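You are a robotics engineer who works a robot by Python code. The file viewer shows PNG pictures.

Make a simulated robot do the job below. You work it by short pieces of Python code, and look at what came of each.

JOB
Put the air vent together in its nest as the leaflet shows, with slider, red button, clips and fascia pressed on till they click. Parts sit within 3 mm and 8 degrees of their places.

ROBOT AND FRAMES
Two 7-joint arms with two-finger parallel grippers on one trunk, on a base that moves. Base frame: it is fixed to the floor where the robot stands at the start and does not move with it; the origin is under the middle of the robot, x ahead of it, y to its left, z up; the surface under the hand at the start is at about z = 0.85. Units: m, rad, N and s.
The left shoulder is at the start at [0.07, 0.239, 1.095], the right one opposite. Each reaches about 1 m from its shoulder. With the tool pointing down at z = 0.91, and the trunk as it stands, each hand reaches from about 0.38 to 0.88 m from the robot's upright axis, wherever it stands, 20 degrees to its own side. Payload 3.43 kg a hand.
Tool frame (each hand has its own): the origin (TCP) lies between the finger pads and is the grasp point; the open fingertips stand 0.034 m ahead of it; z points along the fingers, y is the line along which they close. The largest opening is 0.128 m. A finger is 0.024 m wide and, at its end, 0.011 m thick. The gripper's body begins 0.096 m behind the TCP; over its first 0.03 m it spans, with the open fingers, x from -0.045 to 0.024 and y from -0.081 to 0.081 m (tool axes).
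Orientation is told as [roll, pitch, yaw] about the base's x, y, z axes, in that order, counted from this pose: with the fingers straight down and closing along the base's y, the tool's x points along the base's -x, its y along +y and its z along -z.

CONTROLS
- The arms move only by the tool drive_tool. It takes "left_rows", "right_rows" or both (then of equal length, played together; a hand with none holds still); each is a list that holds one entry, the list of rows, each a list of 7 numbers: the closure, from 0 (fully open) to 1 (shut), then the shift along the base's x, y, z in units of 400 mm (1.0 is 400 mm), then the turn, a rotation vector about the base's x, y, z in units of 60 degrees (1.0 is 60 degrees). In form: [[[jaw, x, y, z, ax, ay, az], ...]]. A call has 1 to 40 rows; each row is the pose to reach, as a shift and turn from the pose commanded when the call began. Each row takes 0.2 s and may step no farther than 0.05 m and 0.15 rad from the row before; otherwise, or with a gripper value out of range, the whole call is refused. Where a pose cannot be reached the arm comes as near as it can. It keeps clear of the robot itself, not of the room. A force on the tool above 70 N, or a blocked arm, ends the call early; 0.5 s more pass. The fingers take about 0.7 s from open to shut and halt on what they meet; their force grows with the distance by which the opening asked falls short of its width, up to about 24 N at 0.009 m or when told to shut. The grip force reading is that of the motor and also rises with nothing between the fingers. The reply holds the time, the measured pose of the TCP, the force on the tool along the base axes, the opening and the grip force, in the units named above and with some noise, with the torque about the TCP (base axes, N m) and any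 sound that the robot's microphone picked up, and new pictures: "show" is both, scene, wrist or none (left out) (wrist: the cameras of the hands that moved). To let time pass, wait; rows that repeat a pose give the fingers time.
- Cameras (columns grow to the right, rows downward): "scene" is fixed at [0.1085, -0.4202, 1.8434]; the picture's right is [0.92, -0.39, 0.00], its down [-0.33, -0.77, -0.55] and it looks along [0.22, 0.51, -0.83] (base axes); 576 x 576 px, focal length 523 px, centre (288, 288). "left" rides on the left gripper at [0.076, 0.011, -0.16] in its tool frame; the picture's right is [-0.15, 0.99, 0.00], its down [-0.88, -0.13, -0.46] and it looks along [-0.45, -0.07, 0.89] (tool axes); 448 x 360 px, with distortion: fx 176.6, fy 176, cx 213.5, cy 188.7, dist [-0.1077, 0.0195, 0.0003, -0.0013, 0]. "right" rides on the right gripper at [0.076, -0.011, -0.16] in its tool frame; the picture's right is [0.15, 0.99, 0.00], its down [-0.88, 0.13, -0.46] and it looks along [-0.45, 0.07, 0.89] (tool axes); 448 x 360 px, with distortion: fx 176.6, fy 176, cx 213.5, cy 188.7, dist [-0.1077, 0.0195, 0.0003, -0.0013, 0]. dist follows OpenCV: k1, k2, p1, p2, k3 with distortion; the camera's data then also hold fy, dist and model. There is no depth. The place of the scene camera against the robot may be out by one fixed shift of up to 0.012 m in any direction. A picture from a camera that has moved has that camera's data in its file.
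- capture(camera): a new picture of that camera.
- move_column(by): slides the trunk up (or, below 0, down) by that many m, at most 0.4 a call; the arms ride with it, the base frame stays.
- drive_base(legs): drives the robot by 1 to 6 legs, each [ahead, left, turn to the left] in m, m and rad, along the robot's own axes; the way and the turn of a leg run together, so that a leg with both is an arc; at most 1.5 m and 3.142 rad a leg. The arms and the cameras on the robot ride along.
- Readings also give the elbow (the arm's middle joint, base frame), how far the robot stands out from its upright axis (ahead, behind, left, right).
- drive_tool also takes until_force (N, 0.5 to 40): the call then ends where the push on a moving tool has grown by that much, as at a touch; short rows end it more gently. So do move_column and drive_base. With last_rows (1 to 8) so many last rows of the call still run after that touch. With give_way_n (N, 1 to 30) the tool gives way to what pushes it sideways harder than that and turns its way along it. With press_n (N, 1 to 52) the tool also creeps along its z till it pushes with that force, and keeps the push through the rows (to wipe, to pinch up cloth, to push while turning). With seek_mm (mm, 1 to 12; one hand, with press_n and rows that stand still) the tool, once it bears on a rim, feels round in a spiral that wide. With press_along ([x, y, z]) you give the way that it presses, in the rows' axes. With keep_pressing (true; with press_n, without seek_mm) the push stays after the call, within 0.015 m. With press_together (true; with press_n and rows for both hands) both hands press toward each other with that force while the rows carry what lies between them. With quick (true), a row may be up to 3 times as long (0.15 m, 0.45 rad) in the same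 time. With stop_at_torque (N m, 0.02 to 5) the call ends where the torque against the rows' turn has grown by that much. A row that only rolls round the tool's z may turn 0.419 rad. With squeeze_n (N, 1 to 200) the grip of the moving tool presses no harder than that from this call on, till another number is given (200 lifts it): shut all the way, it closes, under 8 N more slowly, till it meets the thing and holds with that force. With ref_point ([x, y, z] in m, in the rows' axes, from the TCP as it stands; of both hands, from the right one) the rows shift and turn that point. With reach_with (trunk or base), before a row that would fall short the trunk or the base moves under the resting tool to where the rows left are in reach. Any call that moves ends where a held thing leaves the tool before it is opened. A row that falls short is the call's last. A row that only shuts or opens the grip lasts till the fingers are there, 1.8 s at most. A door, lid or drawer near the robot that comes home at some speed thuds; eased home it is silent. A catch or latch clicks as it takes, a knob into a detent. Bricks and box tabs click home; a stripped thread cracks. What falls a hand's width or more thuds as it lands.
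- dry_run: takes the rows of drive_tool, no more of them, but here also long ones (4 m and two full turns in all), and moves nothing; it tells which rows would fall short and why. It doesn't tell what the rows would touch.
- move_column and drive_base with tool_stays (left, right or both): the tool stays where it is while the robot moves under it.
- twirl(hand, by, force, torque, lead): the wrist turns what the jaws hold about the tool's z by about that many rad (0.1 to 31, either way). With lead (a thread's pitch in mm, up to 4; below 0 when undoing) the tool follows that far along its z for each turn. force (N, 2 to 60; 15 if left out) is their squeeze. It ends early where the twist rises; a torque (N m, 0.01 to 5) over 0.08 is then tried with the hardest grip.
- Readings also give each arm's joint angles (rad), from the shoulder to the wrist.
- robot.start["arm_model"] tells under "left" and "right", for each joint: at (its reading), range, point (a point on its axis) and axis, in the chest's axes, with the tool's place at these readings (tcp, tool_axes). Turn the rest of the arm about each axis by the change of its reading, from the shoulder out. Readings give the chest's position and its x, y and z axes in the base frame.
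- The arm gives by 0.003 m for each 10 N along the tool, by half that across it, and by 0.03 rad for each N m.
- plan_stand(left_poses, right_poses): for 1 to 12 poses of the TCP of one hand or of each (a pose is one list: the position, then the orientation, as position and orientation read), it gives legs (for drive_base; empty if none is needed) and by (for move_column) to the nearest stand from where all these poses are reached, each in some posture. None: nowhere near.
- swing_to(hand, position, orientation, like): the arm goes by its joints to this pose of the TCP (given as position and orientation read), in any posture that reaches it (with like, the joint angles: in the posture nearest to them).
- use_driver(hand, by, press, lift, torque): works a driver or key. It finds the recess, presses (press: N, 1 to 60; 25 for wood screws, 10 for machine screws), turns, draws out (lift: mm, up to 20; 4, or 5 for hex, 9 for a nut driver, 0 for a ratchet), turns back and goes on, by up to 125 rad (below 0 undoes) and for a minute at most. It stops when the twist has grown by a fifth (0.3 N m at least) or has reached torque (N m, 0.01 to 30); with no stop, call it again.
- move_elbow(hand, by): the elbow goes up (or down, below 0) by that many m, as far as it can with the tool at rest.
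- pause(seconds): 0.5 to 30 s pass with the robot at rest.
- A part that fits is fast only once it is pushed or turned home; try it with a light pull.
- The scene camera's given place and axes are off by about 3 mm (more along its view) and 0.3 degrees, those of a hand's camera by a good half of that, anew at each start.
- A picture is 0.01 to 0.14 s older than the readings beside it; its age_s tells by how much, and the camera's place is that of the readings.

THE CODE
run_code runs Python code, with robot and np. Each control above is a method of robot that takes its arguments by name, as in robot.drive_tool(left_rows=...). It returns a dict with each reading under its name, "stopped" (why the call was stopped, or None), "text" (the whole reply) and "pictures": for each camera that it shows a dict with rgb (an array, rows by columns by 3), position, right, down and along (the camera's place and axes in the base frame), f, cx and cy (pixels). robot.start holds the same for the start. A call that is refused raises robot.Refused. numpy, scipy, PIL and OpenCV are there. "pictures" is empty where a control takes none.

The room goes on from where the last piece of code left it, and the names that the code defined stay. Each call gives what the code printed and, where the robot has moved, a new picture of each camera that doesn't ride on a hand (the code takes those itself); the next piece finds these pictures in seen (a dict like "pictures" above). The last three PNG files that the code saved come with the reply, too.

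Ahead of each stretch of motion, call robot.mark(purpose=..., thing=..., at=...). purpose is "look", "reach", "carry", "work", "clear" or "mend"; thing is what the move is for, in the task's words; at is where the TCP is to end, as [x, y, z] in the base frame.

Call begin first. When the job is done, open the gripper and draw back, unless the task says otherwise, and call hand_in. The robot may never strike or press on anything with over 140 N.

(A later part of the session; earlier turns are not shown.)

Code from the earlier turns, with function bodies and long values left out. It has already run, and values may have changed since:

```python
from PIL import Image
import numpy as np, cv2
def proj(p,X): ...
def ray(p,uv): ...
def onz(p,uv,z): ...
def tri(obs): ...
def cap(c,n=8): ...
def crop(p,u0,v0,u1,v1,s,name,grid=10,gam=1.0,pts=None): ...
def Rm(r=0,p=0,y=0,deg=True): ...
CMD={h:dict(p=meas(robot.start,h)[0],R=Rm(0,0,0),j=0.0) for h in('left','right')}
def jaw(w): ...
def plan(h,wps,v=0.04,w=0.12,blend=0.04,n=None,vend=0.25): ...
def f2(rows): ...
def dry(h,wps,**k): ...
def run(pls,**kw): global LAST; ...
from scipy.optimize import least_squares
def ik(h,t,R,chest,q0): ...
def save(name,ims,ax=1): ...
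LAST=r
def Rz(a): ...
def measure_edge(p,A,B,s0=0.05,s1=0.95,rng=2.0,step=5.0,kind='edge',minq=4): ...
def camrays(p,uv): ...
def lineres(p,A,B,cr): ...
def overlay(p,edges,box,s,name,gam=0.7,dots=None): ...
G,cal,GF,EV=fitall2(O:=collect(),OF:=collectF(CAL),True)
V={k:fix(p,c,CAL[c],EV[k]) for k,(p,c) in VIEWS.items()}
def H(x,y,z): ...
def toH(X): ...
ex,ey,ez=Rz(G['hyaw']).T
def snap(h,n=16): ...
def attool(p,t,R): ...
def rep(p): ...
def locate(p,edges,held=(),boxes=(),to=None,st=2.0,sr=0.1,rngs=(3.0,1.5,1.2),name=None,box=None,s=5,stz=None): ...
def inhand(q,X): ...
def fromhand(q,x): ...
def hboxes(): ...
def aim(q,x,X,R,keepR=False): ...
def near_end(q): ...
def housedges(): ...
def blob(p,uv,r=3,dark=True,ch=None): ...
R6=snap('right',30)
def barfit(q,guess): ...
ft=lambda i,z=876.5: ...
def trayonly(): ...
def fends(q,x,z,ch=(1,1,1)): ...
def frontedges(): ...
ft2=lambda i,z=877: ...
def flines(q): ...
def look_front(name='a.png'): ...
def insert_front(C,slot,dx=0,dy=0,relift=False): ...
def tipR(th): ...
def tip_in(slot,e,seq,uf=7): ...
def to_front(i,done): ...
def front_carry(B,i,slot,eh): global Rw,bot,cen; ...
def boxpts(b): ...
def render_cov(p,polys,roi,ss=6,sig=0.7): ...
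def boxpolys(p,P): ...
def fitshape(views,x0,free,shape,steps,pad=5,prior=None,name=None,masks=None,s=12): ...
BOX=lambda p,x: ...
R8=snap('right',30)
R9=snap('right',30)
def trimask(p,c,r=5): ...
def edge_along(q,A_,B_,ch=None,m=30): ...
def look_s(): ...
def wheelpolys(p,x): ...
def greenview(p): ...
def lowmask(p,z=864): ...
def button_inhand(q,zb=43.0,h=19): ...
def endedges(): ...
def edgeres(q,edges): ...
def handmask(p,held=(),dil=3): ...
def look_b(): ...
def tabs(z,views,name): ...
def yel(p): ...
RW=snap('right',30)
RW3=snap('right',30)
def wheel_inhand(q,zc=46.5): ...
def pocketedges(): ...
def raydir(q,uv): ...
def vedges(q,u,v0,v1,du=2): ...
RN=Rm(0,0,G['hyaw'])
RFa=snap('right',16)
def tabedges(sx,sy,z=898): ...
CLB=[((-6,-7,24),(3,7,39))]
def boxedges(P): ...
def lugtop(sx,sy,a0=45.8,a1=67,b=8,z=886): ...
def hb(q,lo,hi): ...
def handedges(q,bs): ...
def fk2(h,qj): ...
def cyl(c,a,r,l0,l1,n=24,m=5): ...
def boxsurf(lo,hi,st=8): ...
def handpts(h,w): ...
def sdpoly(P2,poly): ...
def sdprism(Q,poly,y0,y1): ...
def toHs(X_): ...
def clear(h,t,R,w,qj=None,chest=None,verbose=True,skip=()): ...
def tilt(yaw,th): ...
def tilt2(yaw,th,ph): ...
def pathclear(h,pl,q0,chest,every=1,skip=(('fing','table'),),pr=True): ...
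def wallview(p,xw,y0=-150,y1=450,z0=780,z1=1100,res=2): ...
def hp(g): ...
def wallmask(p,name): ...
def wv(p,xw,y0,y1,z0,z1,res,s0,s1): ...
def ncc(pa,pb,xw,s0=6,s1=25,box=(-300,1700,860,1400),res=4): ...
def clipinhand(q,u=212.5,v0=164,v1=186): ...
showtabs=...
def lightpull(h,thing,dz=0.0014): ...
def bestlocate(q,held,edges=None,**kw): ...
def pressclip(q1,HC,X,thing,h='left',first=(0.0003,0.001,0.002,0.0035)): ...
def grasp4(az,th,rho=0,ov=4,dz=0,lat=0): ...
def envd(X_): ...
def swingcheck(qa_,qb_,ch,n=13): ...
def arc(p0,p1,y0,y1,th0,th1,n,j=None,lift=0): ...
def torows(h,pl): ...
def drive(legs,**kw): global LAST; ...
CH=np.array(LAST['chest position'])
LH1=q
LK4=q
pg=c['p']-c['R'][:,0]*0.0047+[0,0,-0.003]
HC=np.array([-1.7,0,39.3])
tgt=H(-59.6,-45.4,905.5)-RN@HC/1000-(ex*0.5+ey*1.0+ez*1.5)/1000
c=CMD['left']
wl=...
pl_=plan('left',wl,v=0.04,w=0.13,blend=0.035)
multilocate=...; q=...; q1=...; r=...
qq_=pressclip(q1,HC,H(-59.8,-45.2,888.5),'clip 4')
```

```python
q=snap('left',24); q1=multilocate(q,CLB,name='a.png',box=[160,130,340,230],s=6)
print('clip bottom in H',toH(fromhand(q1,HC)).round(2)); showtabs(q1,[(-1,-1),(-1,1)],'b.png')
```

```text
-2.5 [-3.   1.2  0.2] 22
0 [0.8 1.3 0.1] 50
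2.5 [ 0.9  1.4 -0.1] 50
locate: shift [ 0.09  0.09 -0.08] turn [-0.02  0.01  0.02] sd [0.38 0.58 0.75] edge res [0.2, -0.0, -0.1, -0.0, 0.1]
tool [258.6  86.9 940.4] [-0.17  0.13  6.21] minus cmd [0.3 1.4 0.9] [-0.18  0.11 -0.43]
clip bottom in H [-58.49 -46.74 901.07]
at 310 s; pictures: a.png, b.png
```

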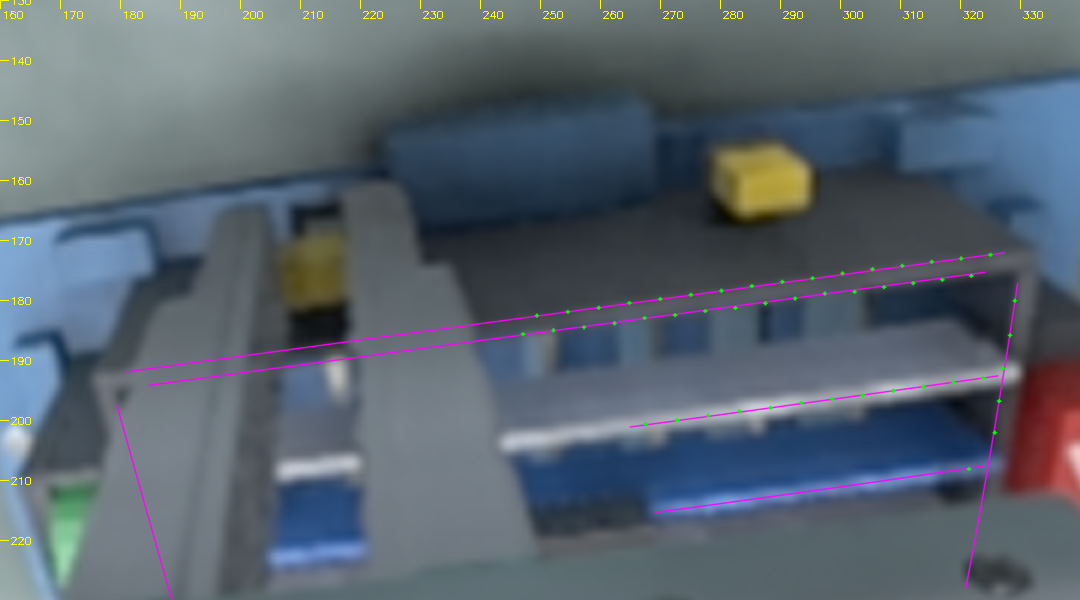

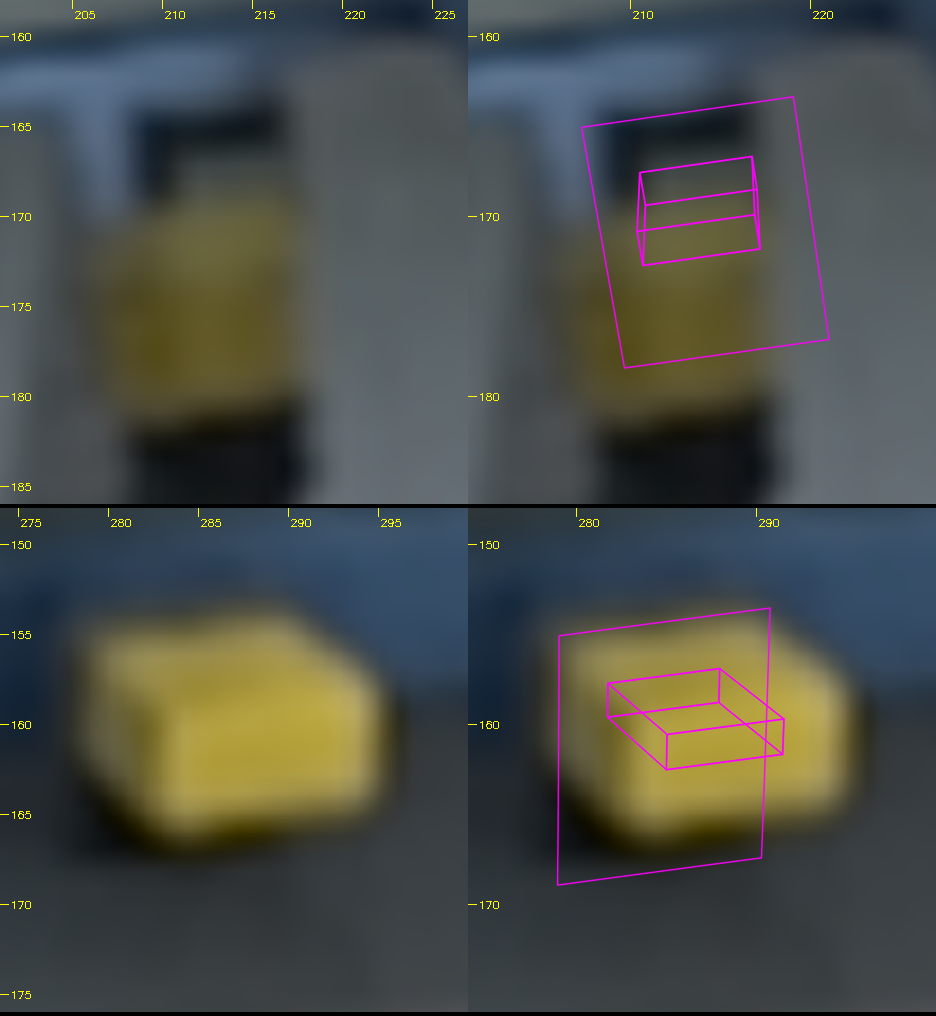

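```python
robot.mark(purpose='mend',thing='clip 4',at=[float(x) for x in CMD['left']['p']])
c=CMD['left']; t,R=aim(q1,HC,H(-59.8,-45.2,902.3),None,keepR=True)
r=run({'left':[(c['p']+(t-c['p'])*[.3,.3,1],c['R'],1.0),(t,c['R'],1.0)]})
q=snap('left',24); q1=multilocate(q,CLB)
print('clip bottom in H',toH(fromhand(q1,HC)).round(2)); showtabs(q1,[(-1,-1)],'b.png')
```

```text
left p [0.2547 0.0873 0.9409] rpy [-0.1  0.1  6.2] err mm [-2.1  0.5  0.2] F [0.7, 0.5, 0.0] M [0.01, 0.0, 0.02] w 0.0136 g 24.2 elb [0.3732, 0.3878, 1.2759]
   None ['clock: 310.5', "left joints allow a turn about the tool's z of: [5.236, -1.92]"]
-2.5 [-2.4  0.2  0. ] 22
0 [1.4 0.1 0.1] 47
2.5 [ 1.5  0.3 -0.1] 47
locate: shift [ 0.05  0.07 -0.05] turn [-0.01  0.01  0.01] sd [0.41 0.62 0.79] edge res [0.1, -0.0, -0.1, -0.0]
tool [256.7  87.2 941.2] [-0.14  0.08  6.23] minus cmd [-0.1  0.4  0.4] [-0.14  0.06 -0.42]
clip bottom in H [-60.29 -46.16 901.88]
at 310 s; pictures: scene, b.png
```

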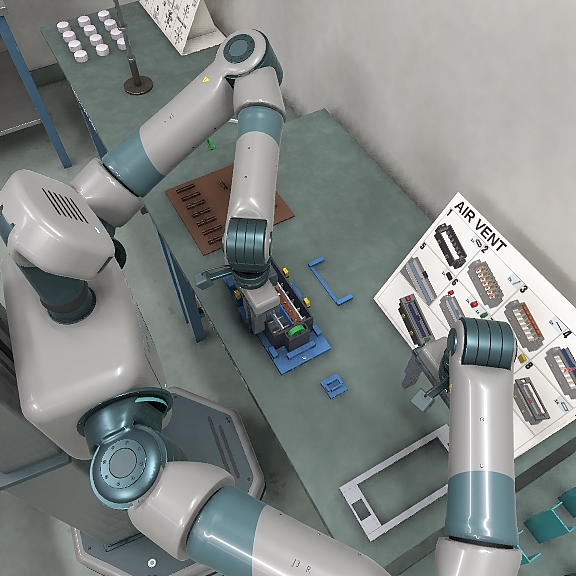

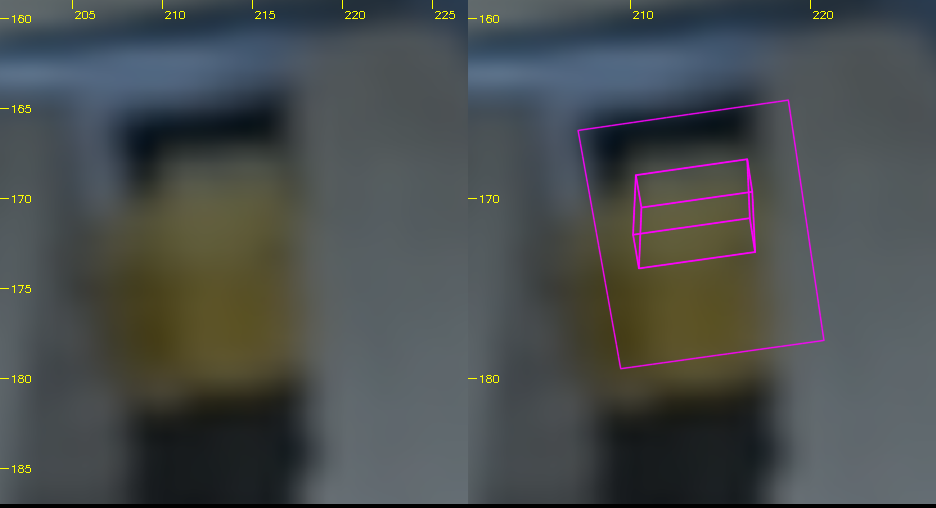

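```python
qq_=pressclip(q1,HC,H(-60.2,-44.9,888.5),'clip 4',first=(0.0,0.0005,0.0018,0.0034)); print(vedges(qq_,212.5,160,186))
crop(qq_,190,145,300,195,10,'a.png',gam=0.7,grid=5)
if 'snap' in LAST['text']: lightpull('left','clip 4',0.0016)
```

```text
left p [0.2564 0.0878 0.9285] rpy [-0.1  0.1  6.2] err mm [-0.4 -0.3  4.8] F [-0.4, 0.3, -1.5] M [0.04, 0.0, 0.01] w 0.0136 g 24.5 elb [0.3779, 0.3867, 1.2696]
   stopped in row 13 (left hand): the force on the tool changed by as much as was asked; the commanded pose now lies on the row's line, as far along as the tool got ['clock: 313.9', "left joints allow a turn about the tool's z of: [5.236, -0.873]", 'heard: snap', "stopped in row 13 (left hand): the force on the tool changed by as much as was asked; the commanded pose now lies on the row's line, as far along as the tool got"]
tool [256.2  87.4 928.7] [-0.09  0.02  6.18] minus cmd [-0.6 -0.7  0.7] [-0.09  0.01 -0.46]
clip bottom in H [-59.3  -45.65 889.4 ]
[(np.float64(161.7), np.float32(14.2)), (np.float64(163.8), np.float32(15.7)), (np.float64(167.5), np.float32(23.8)), (np.float64(169.5), np.float32(33.6)), (np.float64(173.9), np.float32(13.9)), (np.float64(181.5), np.float32(15.3))]
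left p [0.2556 0.0872 0.9293] rpy [0.  0.1 6.2] err mm [-1.2 -0.9 -0.3] F [0.5, 1.5, -2.0] M [0.04, 0.06, 0.03] w 0.0136 g 23.9 elb [0.3787, 0.3842, 1.2696]
   None ['clock: 314.7', "left joints allow a turn about the tool's z of: [5.236, -0.873]"]
pull [0.66, 1.24, -2.09]
at 315 s; pictures: scene, a.png
```

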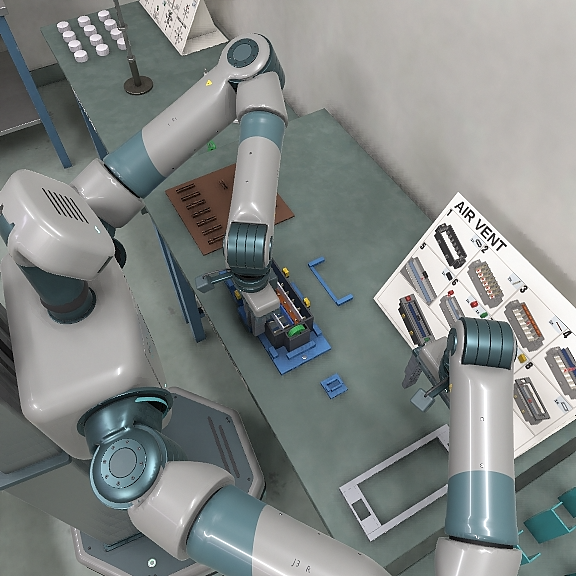

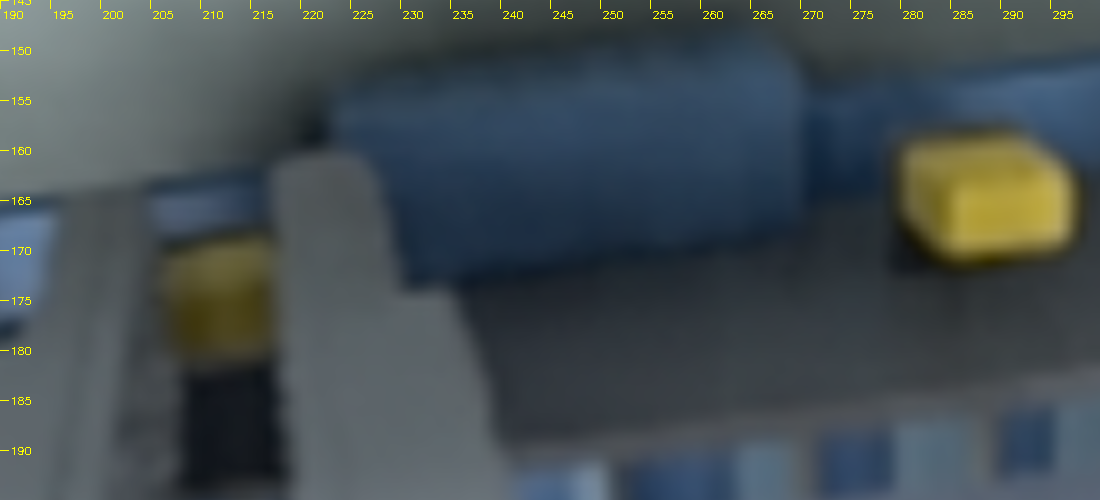

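```python
RFb=snap('right',32); rep(RFb); rep(RFa)
qs=cap('scene',32); SF=dict(V['S2']); SF['rgb']=qs['rgb']; SF['rgbf']=qs['rgbf']
crop(RFa,178,62,272,222,6,'a.png',gam=1.0)
crop(SF,330,415,470,550,8,'b.png',gam=1.0)
Image.fromarray(cv2.resize(RFb['rgb'],None,fx=2.6,fy=2.6,interpolation=cv2.INTER_CUBIC)).save('c.png')
```

```text
tool [ 456.3 -235.3 1001.5] [0.54 0.1  3.82] minus cmd [ 2.  -0.6  1.5] [ 0.53  0.14 -0.18]
tool [ 397.6 -305.7 1001.4] [0.54 0.05 3.79] minus cmd [ 2.6 -0.7  1.4] [ 0.53  0.09 -0.21]
at 315 s; pictures: a.png, b.png, c.png
```

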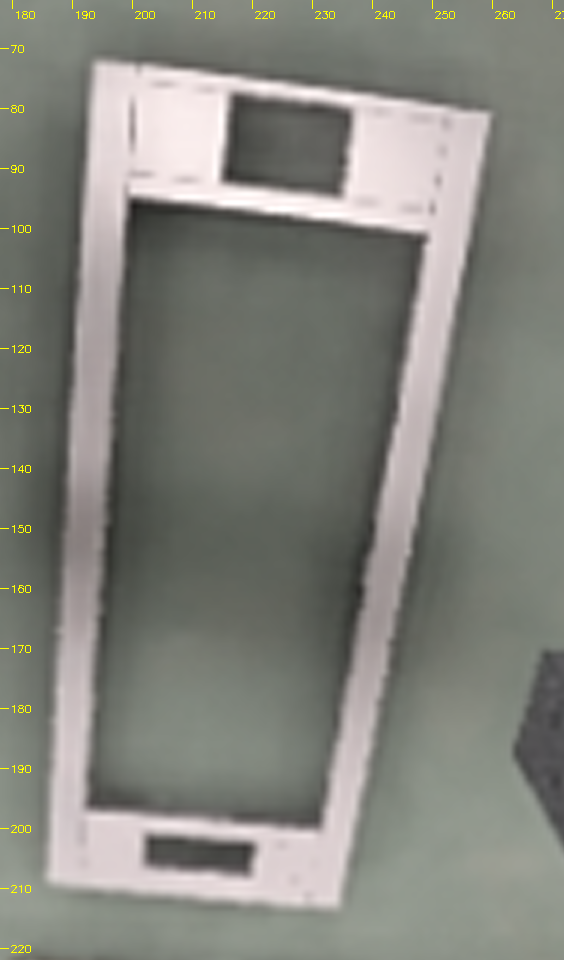

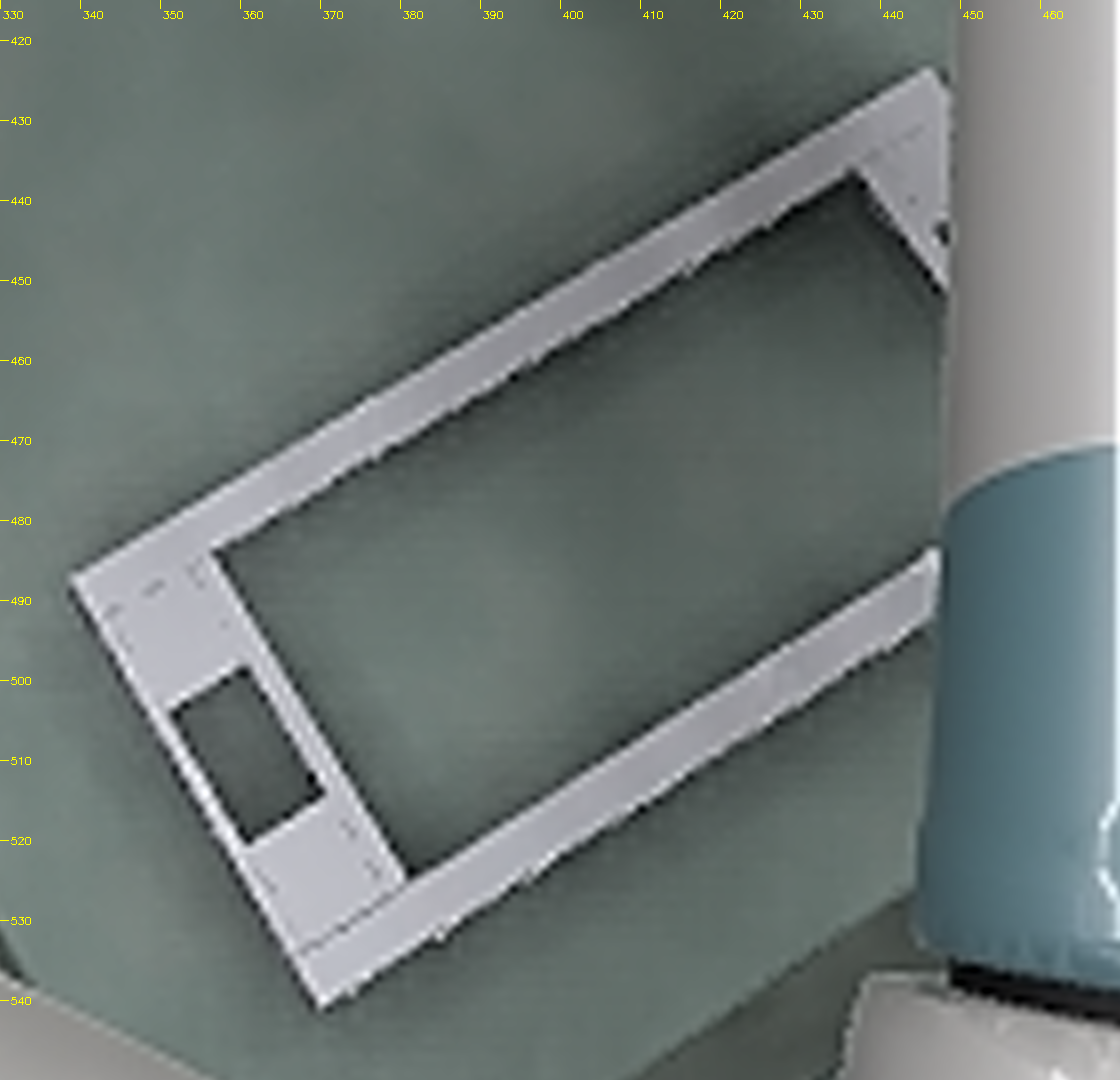

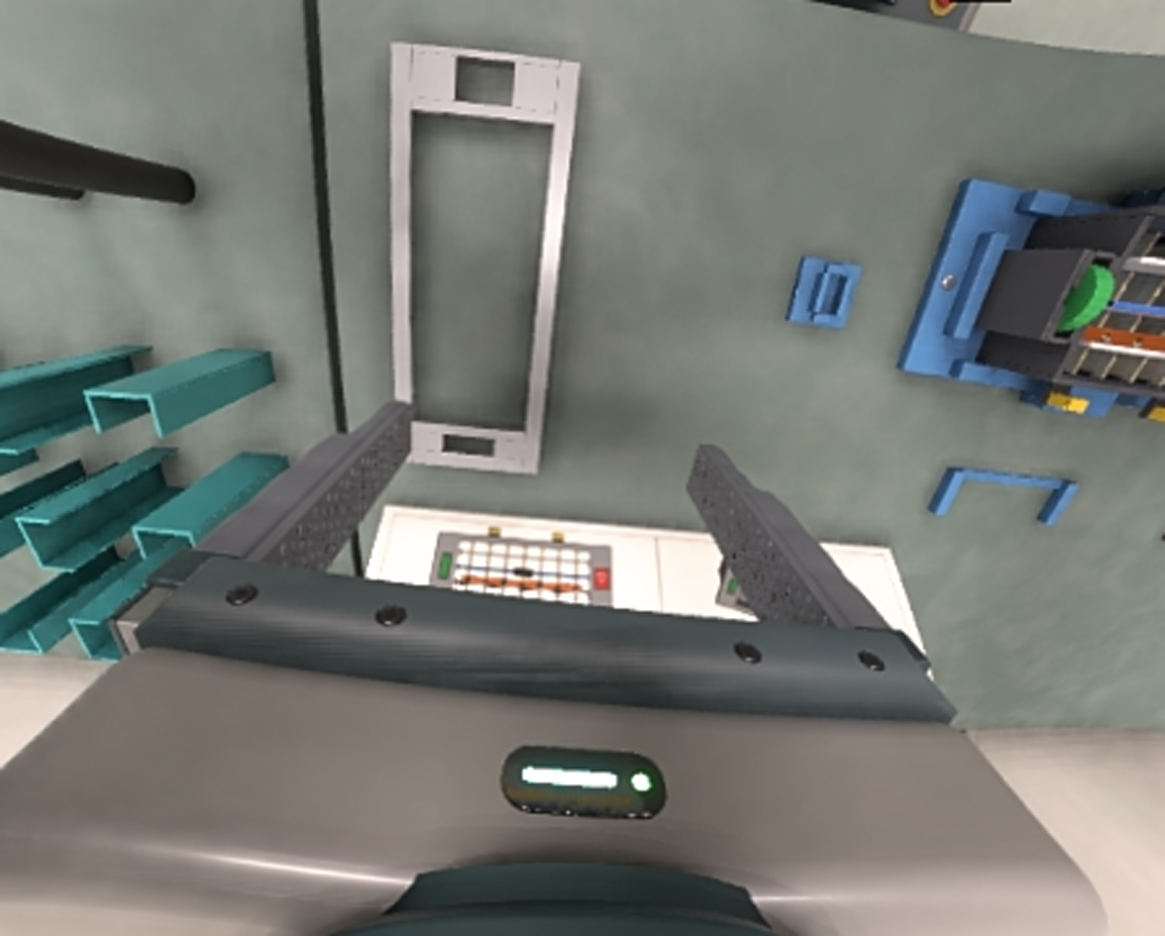

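```python
cA=dict(o1=(193.3,72),o2=(259.8,81),o3=(234.6,213.3),o4=(185.8,209.2),i1=(199.2,95),i2=(249,101),i3=(231.3,200),i4=(192.5,196.7))
cB=dict(o1=(150.6,16.2),o2=(222.9,23.8),o3=(207,181.8),i1=(158.4,42.4),i2=(213,47.8),i3=(201.9,165.4))
cS=dict(o1=(370,541.2),o2=(338.6,486.9),o3=(446.5,423.3),i1=(381.2,524.4),i2=(356.3,483.6),i3=(436.6,436))
PF={}
for k in cA:
    ob=[(RFa,np.array([cA[k]]))]+([(RFb,np.array([cB[k]]))] if k in cB else [])+([(SF,np.array([cS[k]]))] if k in cS else [])
    if len(ob)>1:
        X_,e=tri(ob); print(k,(X_*1000).round(1),[x.ravel().tolist() for x in e])
ims=[]
for k,p in dict(LK4=LK4,LH1=LH1,RW=RW,R6=R6,R4=V['R4'],R2=V['R2'],R3=V['R3'],R8=R8,R9=R9,RW3=RW3).items():
    uv=proj(p,np.array([[.28,-.36,.855],[.28,-.25,.855],[.52,-.25,.855],[.52,-.36,.855]])); print(k,p['position'].round(2),uv.round(0).tolist())
save('a.png',[crop(LK4,400,75,448,115,14,None,grid=5),crop(LH1,25,230,85,280,11,None,grid=5)])
crop(RW3,0,60,110,240,6,'b.png'); crop(R6,40,40,170,240,5,'c.png');
```

```text
o1 [ 288.  -357.6  856. ] [[-0.4, -0.0], [-0.4, 0.4], [-0.6, -0.4]]
o2 [ 278.3 -257.7  860. ] [[-0.2, -0.2], [-0.1, 0.1], [-0.1, -0.3]]
o3 [ 522.7 -231.9  852.8] [[-0.6, -0.2], [-0.5, 0.5], [-1.0, -0.7]]
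i1 [ 318.2 -342.6  858. ] [[-0.1, 0.2], [-0.4, 0.1], [-0.4, -0.1]]
i2 [ 309.9 -265.2  859. ] [[0.0, 0.2], [-0.3, -0.0], [-0.3, -0.1]]
i3 [ 490.6 -247.3  856.2] [[-0.2, -0.1], [-0.3, 0.4], [-0.6, -0.2]]
LK4 [0.68 0.2  1.03] [[427.0, 87.0], [464.0, 103.0], [338.0, 103.0], [328.0, 87.0]]
LH1 [0.46 0.28 1.15] [[32.0, 261.0], [35.0, 240.0], [120.0, 277.0], [109.0, 293.0]]
RW [ 0.28 -0.09  1.09] [[-5.0, 51.0], [87.0, 72.0], [96.0, 226.0], [38.0, 213.0]]
R6 [ 0.28 -0.17  1.06] [[31.0, 69.0], [132.0, 83.0], [135.0, 251.0], [70.0, 239.0]]
R4 [ 0.3  -0.16  1.16] [[89.0, 71.0], [158.0, 80.0], [153.0, 210.0], [102.0, 202.0]]
R2 [ 0.29 -0.14  1.16] [[-75170.0, -136643.0], [-2753.0, -12432.0], [146.0, 50.0], [84.0, 38.0]]
R3 [0.32 0.13 1.12] [[-964.0, -465.0], [-196.0, -78.0], [-17.0, 172.0], [-99.0, 156.0]]
R8 [0.5  0.   1.08] [[270.0, 298.0], [236.0, 280.0], [339.0, 205.0], [366.0, 237.0]]
R9 [0.5  0.   1.04] [[272.0, 315.0], [237.0, 298.0], [354.0, 222.0], [379.0, 254.0]]
RW3 [ 0.28 -0.1   1.07] [[-30.0, 35.0], [79.0, 66.0], [87.0, 230.0], [25.0, 214.0]]
at 315 s; pictures: a.png, b.png, c.png
```

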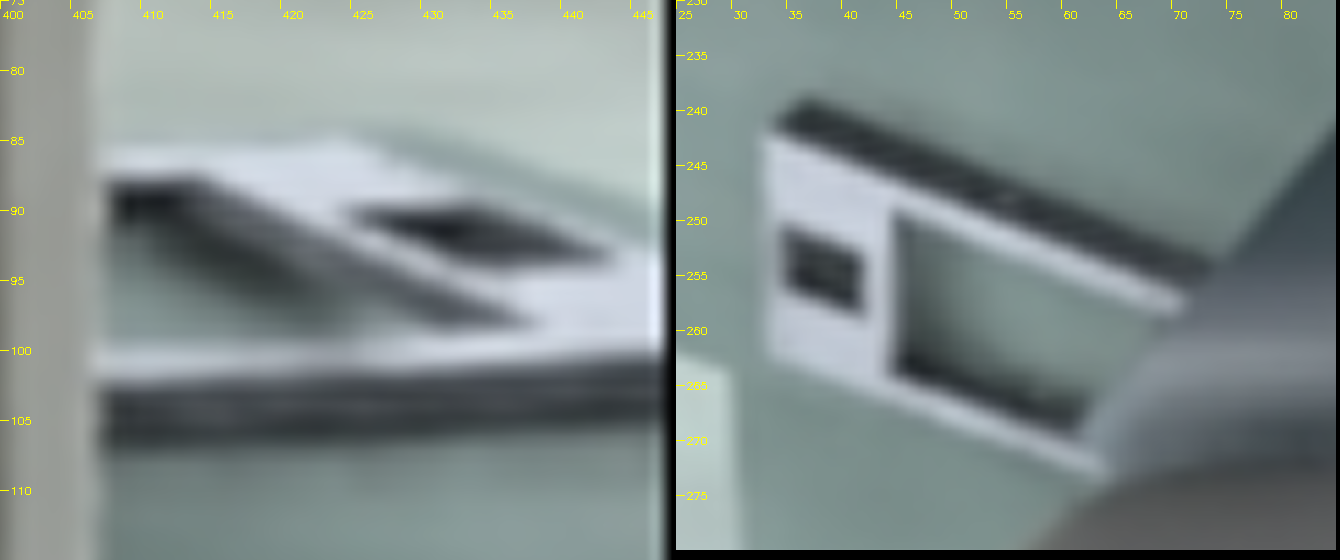

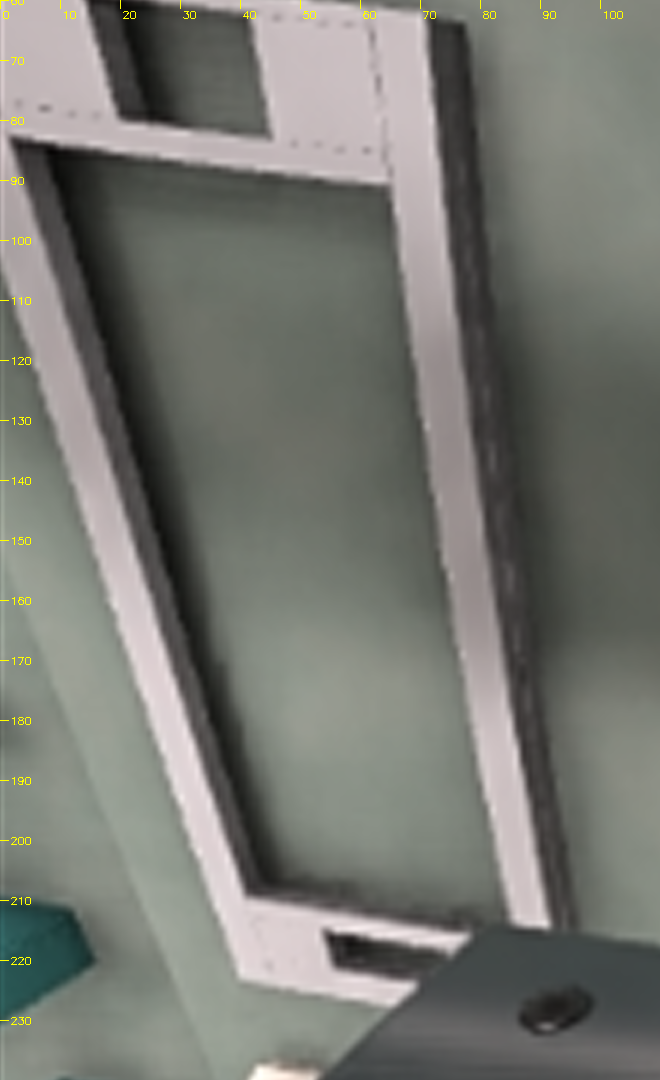

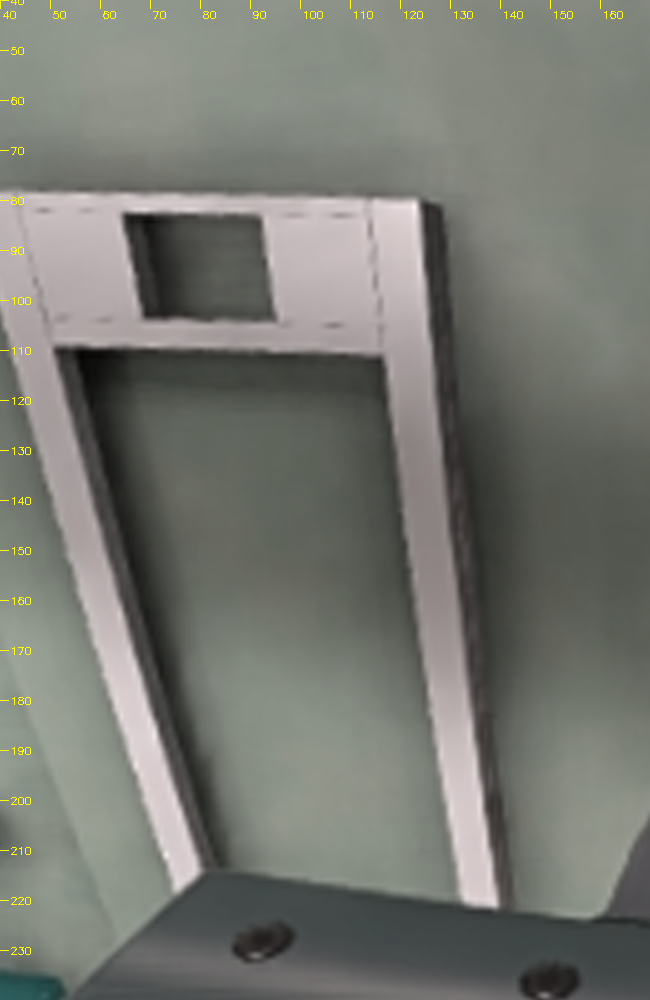

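```python
FP=dict(cx=404.,cy=-295.,yaw=5.8,zt=863.,a0=-119.,a1=119.,b=49.,i0=-88.5,i1=88.5,ib=38.5,r0=-115.,r1=-94.,rb=15.,w0=97.,w1=111.,wb=19.)
def fedges(g,M=None,sides=False):
    """edges in the fascia's frame (x long, button end at -x, z=0 top), mm; M maps to world m"""
    if M is None: M=lambda p:(Rz(g['yaw'])@np.array(p,float)+[g['cx'],g['cy'],g['zt']])/1000
    E_={}
    for nm,a0,a1,b in(('o',g['a0'],g['a1'],g['b']),('i',g['i0'],g['i1'],g['ib']),('r',g['r0'],g['r1'],g['rb']),('w',g['w0'],g['w1'],g['wb'])):
        P=[M((a0,-b,0)),M((a0,b,0)),M((a1,b,0)),M((a1,-b,0))]
        for s,i in zip('NLFR',range(4)): E_[nm+s]=(P[i],P[(i+1)%4])
    if sides:
        z=850-g['zt']; E_['sL']=(M((g['a0'],g['b'],z)),M((g['a1'],g['b'],z)))
    return E_
for p,z in((RFa,863),):
    for k,uv in cA.items(): print(k,((onz(p,np.array([uv],float),z/1000)*1000-[FP['cx'],FP['cy'],0])@Rz(FP['yaw'])).round(1))
    for uv in [(216.3,77.3),(236.8,80),(235,94.8),(215,92.3),(202.2,201),(220.3,202.3),(219.8,207.7),(202,206.3)]: print(uv,((onz(p,np.array([uv],float),z/1000)*1000-[FP['cx'],FP['cy'],0])@Rz(FP['yaw'])).round(1))
# height from side views: bottom edge lies on the table
for p,ub,ut in((R6,(128.3,81),(124,80)),(RW3,(77.3,64.7),(71,63.5)),(LH1,(37,239),(33,242))):
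    B_=onz(p,np.array([ub],float),0.85); d=ray(p,np.array([ut],float))[0]; s=((B_-p['position'])[:2]@d[:2])/(d[:2]@d[:2]); print(B_*1000,(p['position']+s*d)*1000)
```

```text
o1 [-120.9  -49.4  863. ]
o2 [-120.8   49.5  863. ]
o3 [117.8  49.6 863. ]
o4 [117.9 -49.3 863. ]
i1 [-90.3 -38.3 863. ]
i2 [-90.8  38.3 863. ]
i3 [ 87.2  37.9 863. ]
i4 [ 87.6 -37.6 863. ]
(216.3, 77.3) [-117.4  -15.4  863. ]
(236.8, 80) [-117.5   15.1  863. ]
(235, 94.8) [-96.8  15.5 863. ]
(215, 92.3) [-96.7 -15.  863. ]
(202.2, 201) [ 95.3 -18.2 863. ]
(220.3, 202.3) [ 94.6  17.2 863. ]
(219.8, 207.7) [107.3  17.9 863. ]
(202, 206.3) [107.6 -17.6 863. ]
[ 278.6131 -256.5678  850.    ] [ 278.5138 -256.5623  860.178 ]
[ 279.3654 -255.3569  850.    ] [ 279.737  -255.362   860.0956]
[ 280.2322 -249.9098  850.    ] [ 279.1085 -249.5246  861.6782]
at 315 s; pictures: none, as the robot has not moved
```

```python
FP.update(cx=403.,cy=-295.2,zt=860.5,a0=-120.2,a1=120.2,b=49.7,i0=-89.7,i1=89.7,ib=38.4,r0=-117,r1=-96,rb=15.3,w0=97,w1=110,wb=17.8)
def fobs(p,g,M=None,rng=1.5,mask=None,keys=None):
    O=[]; p['cf']=p['rgbf'].astype(np.float32)
    for k,(A_,B_) in fedges(g,M).items():
        if keys and k not in keys: continue
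        uv=measure_edge(p,A_,B_,0.08 if k[0] in'oi' else .2,0.92 if k[0] in'oi' else .8,rng=rng,step=5,minq=6)
        if len(uv) and mask is not None: uv=uv[mask[np.int32(uv[:,1]),np.int32(uv[:,0])]==0]
        if len(uv): O.append((k,uv,camrays(p,uv)))
    return O
for p in(RFa,RFb,R6):
    g=dict(FP); ks=['cx','cy','yaw','a1','b','i0','i1','ib','r0','r1','rb','w0','w1','wb']; m=handmask(p,dil=2)
    for rng in(2.0,1.2):
        O=fobs(p,g,rng=rng,mask=m)
        def f(x):
            gg=dict(g); gg.update(zip(ks,x)); gg['a0']=-gg['a1']; E_=fedges(gg)
            return np.concatenate([lineres(p,*E_[k],cr)/0.25 for k,uv,cr in O]+[(x-np.array([FP[k] for k in ks]))/5])
        x=least_squares(f,[g[k] for k in ks],loss='soft_l1').x; g.update(zip(ks,x)); g['a0']=-g['a1']
    print({k:round(float(g[k]),1) for k in ks})
    if p is RFa: gA=g; overlay(p,list(fedges(g).values()),np.array([178,62,272,222]),6,'a.png',gam=1)
print(CMD['right'],LAST['right_joint angles'])
```

```text
{'cx': 403.3, 'cy': -294.9, 'yaw': 5.7, 'a1': 120.7, 'b': 49.6, 'i0': -90.3, 'i1': 90.1, 'ib': 38.6, 'r0': -117.3, 'r1': -95.9, 'rb': 15.6, 'w0': 97.0, 'w1': 110.0, 'wb': 18.0}
{'cx': 403.6, 'cy': -294.9, 'yaw': 5.8, 'a1': 120.8, 'b': 49.7, 'i0': -90.2, 'i1': 89.9, 'ib': 38.9, 'r0': -117.3, 'r1': -96.1, 'rb': 15.6, 'w0': 96.8, 'w1': 110.1, 'wb': 17.8}
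{'cx': 403.0, 'cy': -293.5, 'yaw': 5.7, 'a1': 120.2, 'b': 49.2, 'i0': -89.9, 'i1': 89.7, 'ib': 38.5, 'r0': -116.8, 'r1': -95.8, 'rb': 15.3, 'w0': 97.0, 'w1': 110.0, 'wb': 17.8}
{'p': array([ 0.4543, -0.2347,  1.    ]), 'R': array([[-0.9976, -0.0698,  0.    ],
       [-0.0698,  0.9976,  0.    ],
       [ 0.    ,  0.    , -1.    ]]), 'j': 0.0} [1.773, 0.956, -1.435, 1.958, -1.34, 1.794, -2.171]
at 315 s; pictures: a.png
```

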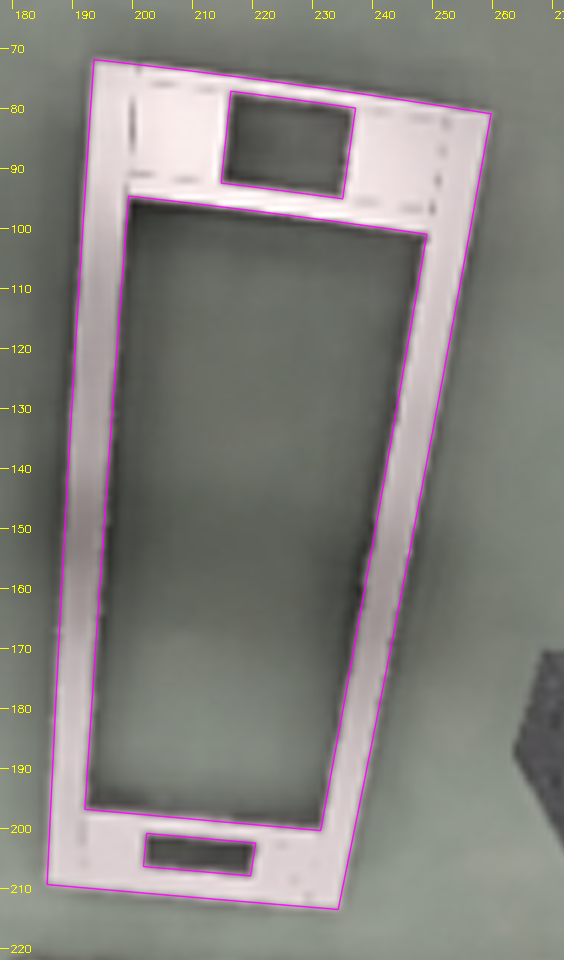

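```python
FP.update({k:gA[k] for k in gA}); FP.update(a1=120.6,a0=-120.6,i0=-90.1,i1=90.1)
for ub,ut in(((110,112),(59.5,120)),((69,110),(3,117))):
    B_=onz(RFa,np.array([ub],float),0.85); d=ray(RFa,np.array([ut],float))[0]; s=((B_-RFa['position'])[:2]@d[:2])/(d[:2]@d[:2]); print((B_*1000).round(),((RFa['position']+s*d)*1000).round())
for ub,ut in(((88,172),(42,195)),):
    B_=onz(RFa,np.array([ub],float),0.85); d=ray(RFa,np.array([ut],float))[0]; s=((B_-RFa['position'])[:2]@d[:2])/(d[:2]@d[:2]); print((B_*1000).round(),((RFa['position']+s*d)*1000).round())
RFg=Rm(0,0,FP['yaw']); tF=np.array([FP['cx'],FP['cy'],852+34])/1000
qq,e=ik('right',tF,RFg,CH,np.array(LAST['right_joint angles'])); P_,_=fk2('right',qq); print(qq.round(2),e,(P_[3]+CH).round(3)); clear('right',tF,RFg,0.128,qq)
RFp=Rm(0,0,G['hyaw']-90); tP=H(0,0,914+34); qq2,e=ik('right',tP,RFp,CH,qq+[0,0,0,0,0,0,2]); print(qq2.round(2),e)
```

```text
[ 370. -485.  850.] [ 371. -485.  962.]
[ 378. -558.  850.] [ 379. -558.  959.]
[ 490. -533.  850.] [ 484. -538.  955.]
[ 1.6   1.18 -1.53  2.15 -1.52  1.62 -2.27] 4.879920698357226e-05 [ 0.188 -0.555  1.102]
fing-table 2  fore-board 31  fore-rib 49  body-table 132  fing-board 153  fing-plate 155
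[ 1.74  0.1  -1.48  2.06 -1.37  1.58  0.29] 0.0001019383492732824
at 315 s; pictures: none, as the robot has not moved
```

```python
c=CMD['left']; p0=c['p']-[0,0,0.0012]
robot.mark(purpose='clear',thing='clip 4',at=[float(x) for x in H(20,320,1010)])
r=run({'left':[(p0,c['R'],jaw(0.022))]*3})
wl=[(p0-ex*0.004+[0,0,0.062],None,None),(H(-30,120,1012),None,jaw(0.05)),(H(30,320,1010),Rm(0,0,-15),None)]
eR=np.array([2.3,-0.6,1.4])/1000; RFc=Rm(-0.5,-0.1,FP['yaw']+0.2)
wr=[(tF-eR+[0.008,0.009,0.05],RFc,None),(tF-eR+[0,0,0.025],None,None),(tF-eR+[0,0,0.002],None,None)]
pl_=plan('left',wl,v=0.04,blend=0.035); pr_=plan('right',wr,v=0.02,blend=0.02,n=len(pl_))
print(robot.dry_run(left_rows=f2(torows('left',pl_)),right_rows=f2(torows('right',pr_)))['text'])
robot.mark(purpose='reach',thing='fascia',at=[float(x) for x in tF])
r=run({'left':pl_,'right':pr_})
q=snap('right',24); rep(q); RFc_=q
def fitfascia(q,g0,name=None,box=None,rngs=(3,1.5,1.0),free=('cx','cy','yaw','zt'),s=3):
    g=dict(g0); m=handmask(q,dil=2); free=list(free)
    for rng in rngs:
        O=fobs(q,g,rng=rng,mask=m)
        def f(x):
            gg=dict(g); gg.update(zip(free,x)); E_=fedges(gg)
            return np.concatenate([lineres(q,*E_[k],cr)/0.25/max(1,len(cr)/4)**.5 for k,uv,cr in O]+[(x-np.array([g0[k] for k in free]))/3])
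        x=least_squares(f,[g[k] for k in free],loss='soft_l1').x; g.update(zip(free,x))
    E_=fedges(g); print({k:round(float(g[k]),2) for k in free},{k:round(float(np.median(lineres(q,*E_[k],cr))),1) for k,uv,cr in O})
    if name: overlay(q,list(E_.values()),np.array(box),s,name,gam=1,dots=np.concatenate([o[1] for o in O]))
    return g
g=fitfascia(q,FP,'a.png',[120,10,340,250],s=4); print(inhand(q,np.array([g['cx'],g['cy'],g['zt']])/1000))
LP=snap('left',24); Image.fromarray(cv2.resize(LP['rgb'],None,fx=2.4,fy=2.4,interpolation=cv2.INTER_CUBIC)).save('b.png')
qs=cap('scene',32); Sx=dict(V['S2']); Sx['rgb']=qs['rgb']; Sx['rgbf']=qs['rgbf']; S7=Sx; crop(Sx,210,235,340,380,7,'c.png',gam=0.8);
```

```text
left p [0.256  0.0875 0.9303] rpy [0.  0.2 6.2] err mm [-0.8 -0.6  1.9] F [-0.3, -0.2, -0.5] M [0.01, -0.01, 0.01] w 0.0216 g 0.1 elb [0.3792, 0.3852, 1.2653]
   None ['clock: 315.4', "left joints allow a turn about the tool's z of: [5.236, -0.873]"]
every row is in reach
left p [0.3036 0.4607 1.0107] rpy [  0.    0.1 -15.1] err mm [-2.1 -0.7  0.7] F [-0.3, -0.9, -0.2] M [-0.03, -0.02, 0.0] w 0.0498 g 0.1 elb [0.107, 0.7215, 1.1501]
right p [ 0.4039 -0.2926  0.8875] rpy [ 0.2 -0.1  5.8] err mm [2.9 1.7 0.9] F [0.1, -0.5, -0.3] M [-0.01, 0.05, 0.01] w 0.1274 g 0.0 elb [0.1833, -0.5533, 1.1006]
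   None ['clock: 319.3', "left joints allow a turn about the tool's z of: [3.665, -2.269]", "right joints allow a turn about the tool's z of: [5.236, -0.698]"]
tool [ 403.8 -293.3  887.8] [ 0.17 -0.06  5.88] minus cmd [2.7 1.  1.2] [ 0.66  0.11 -0.03]
{'cx': 403.84, 'cy': -295.12, 'yaw': 5.75, 'zt': 860.21} {'oN': -0.0, 'oL': 0.0, 'oR': -0.1, 'iN': -0.2, 'iL': -0.1, 'iR': -0.1, 'rN': 0.1, 'rL': 0.1, 'rF': -0.0, 'rR': 0.1}
[ 0.1339 -1.9304 27.6033]
at 319 s; pictures: scene, a.png, b.png, c.png
```

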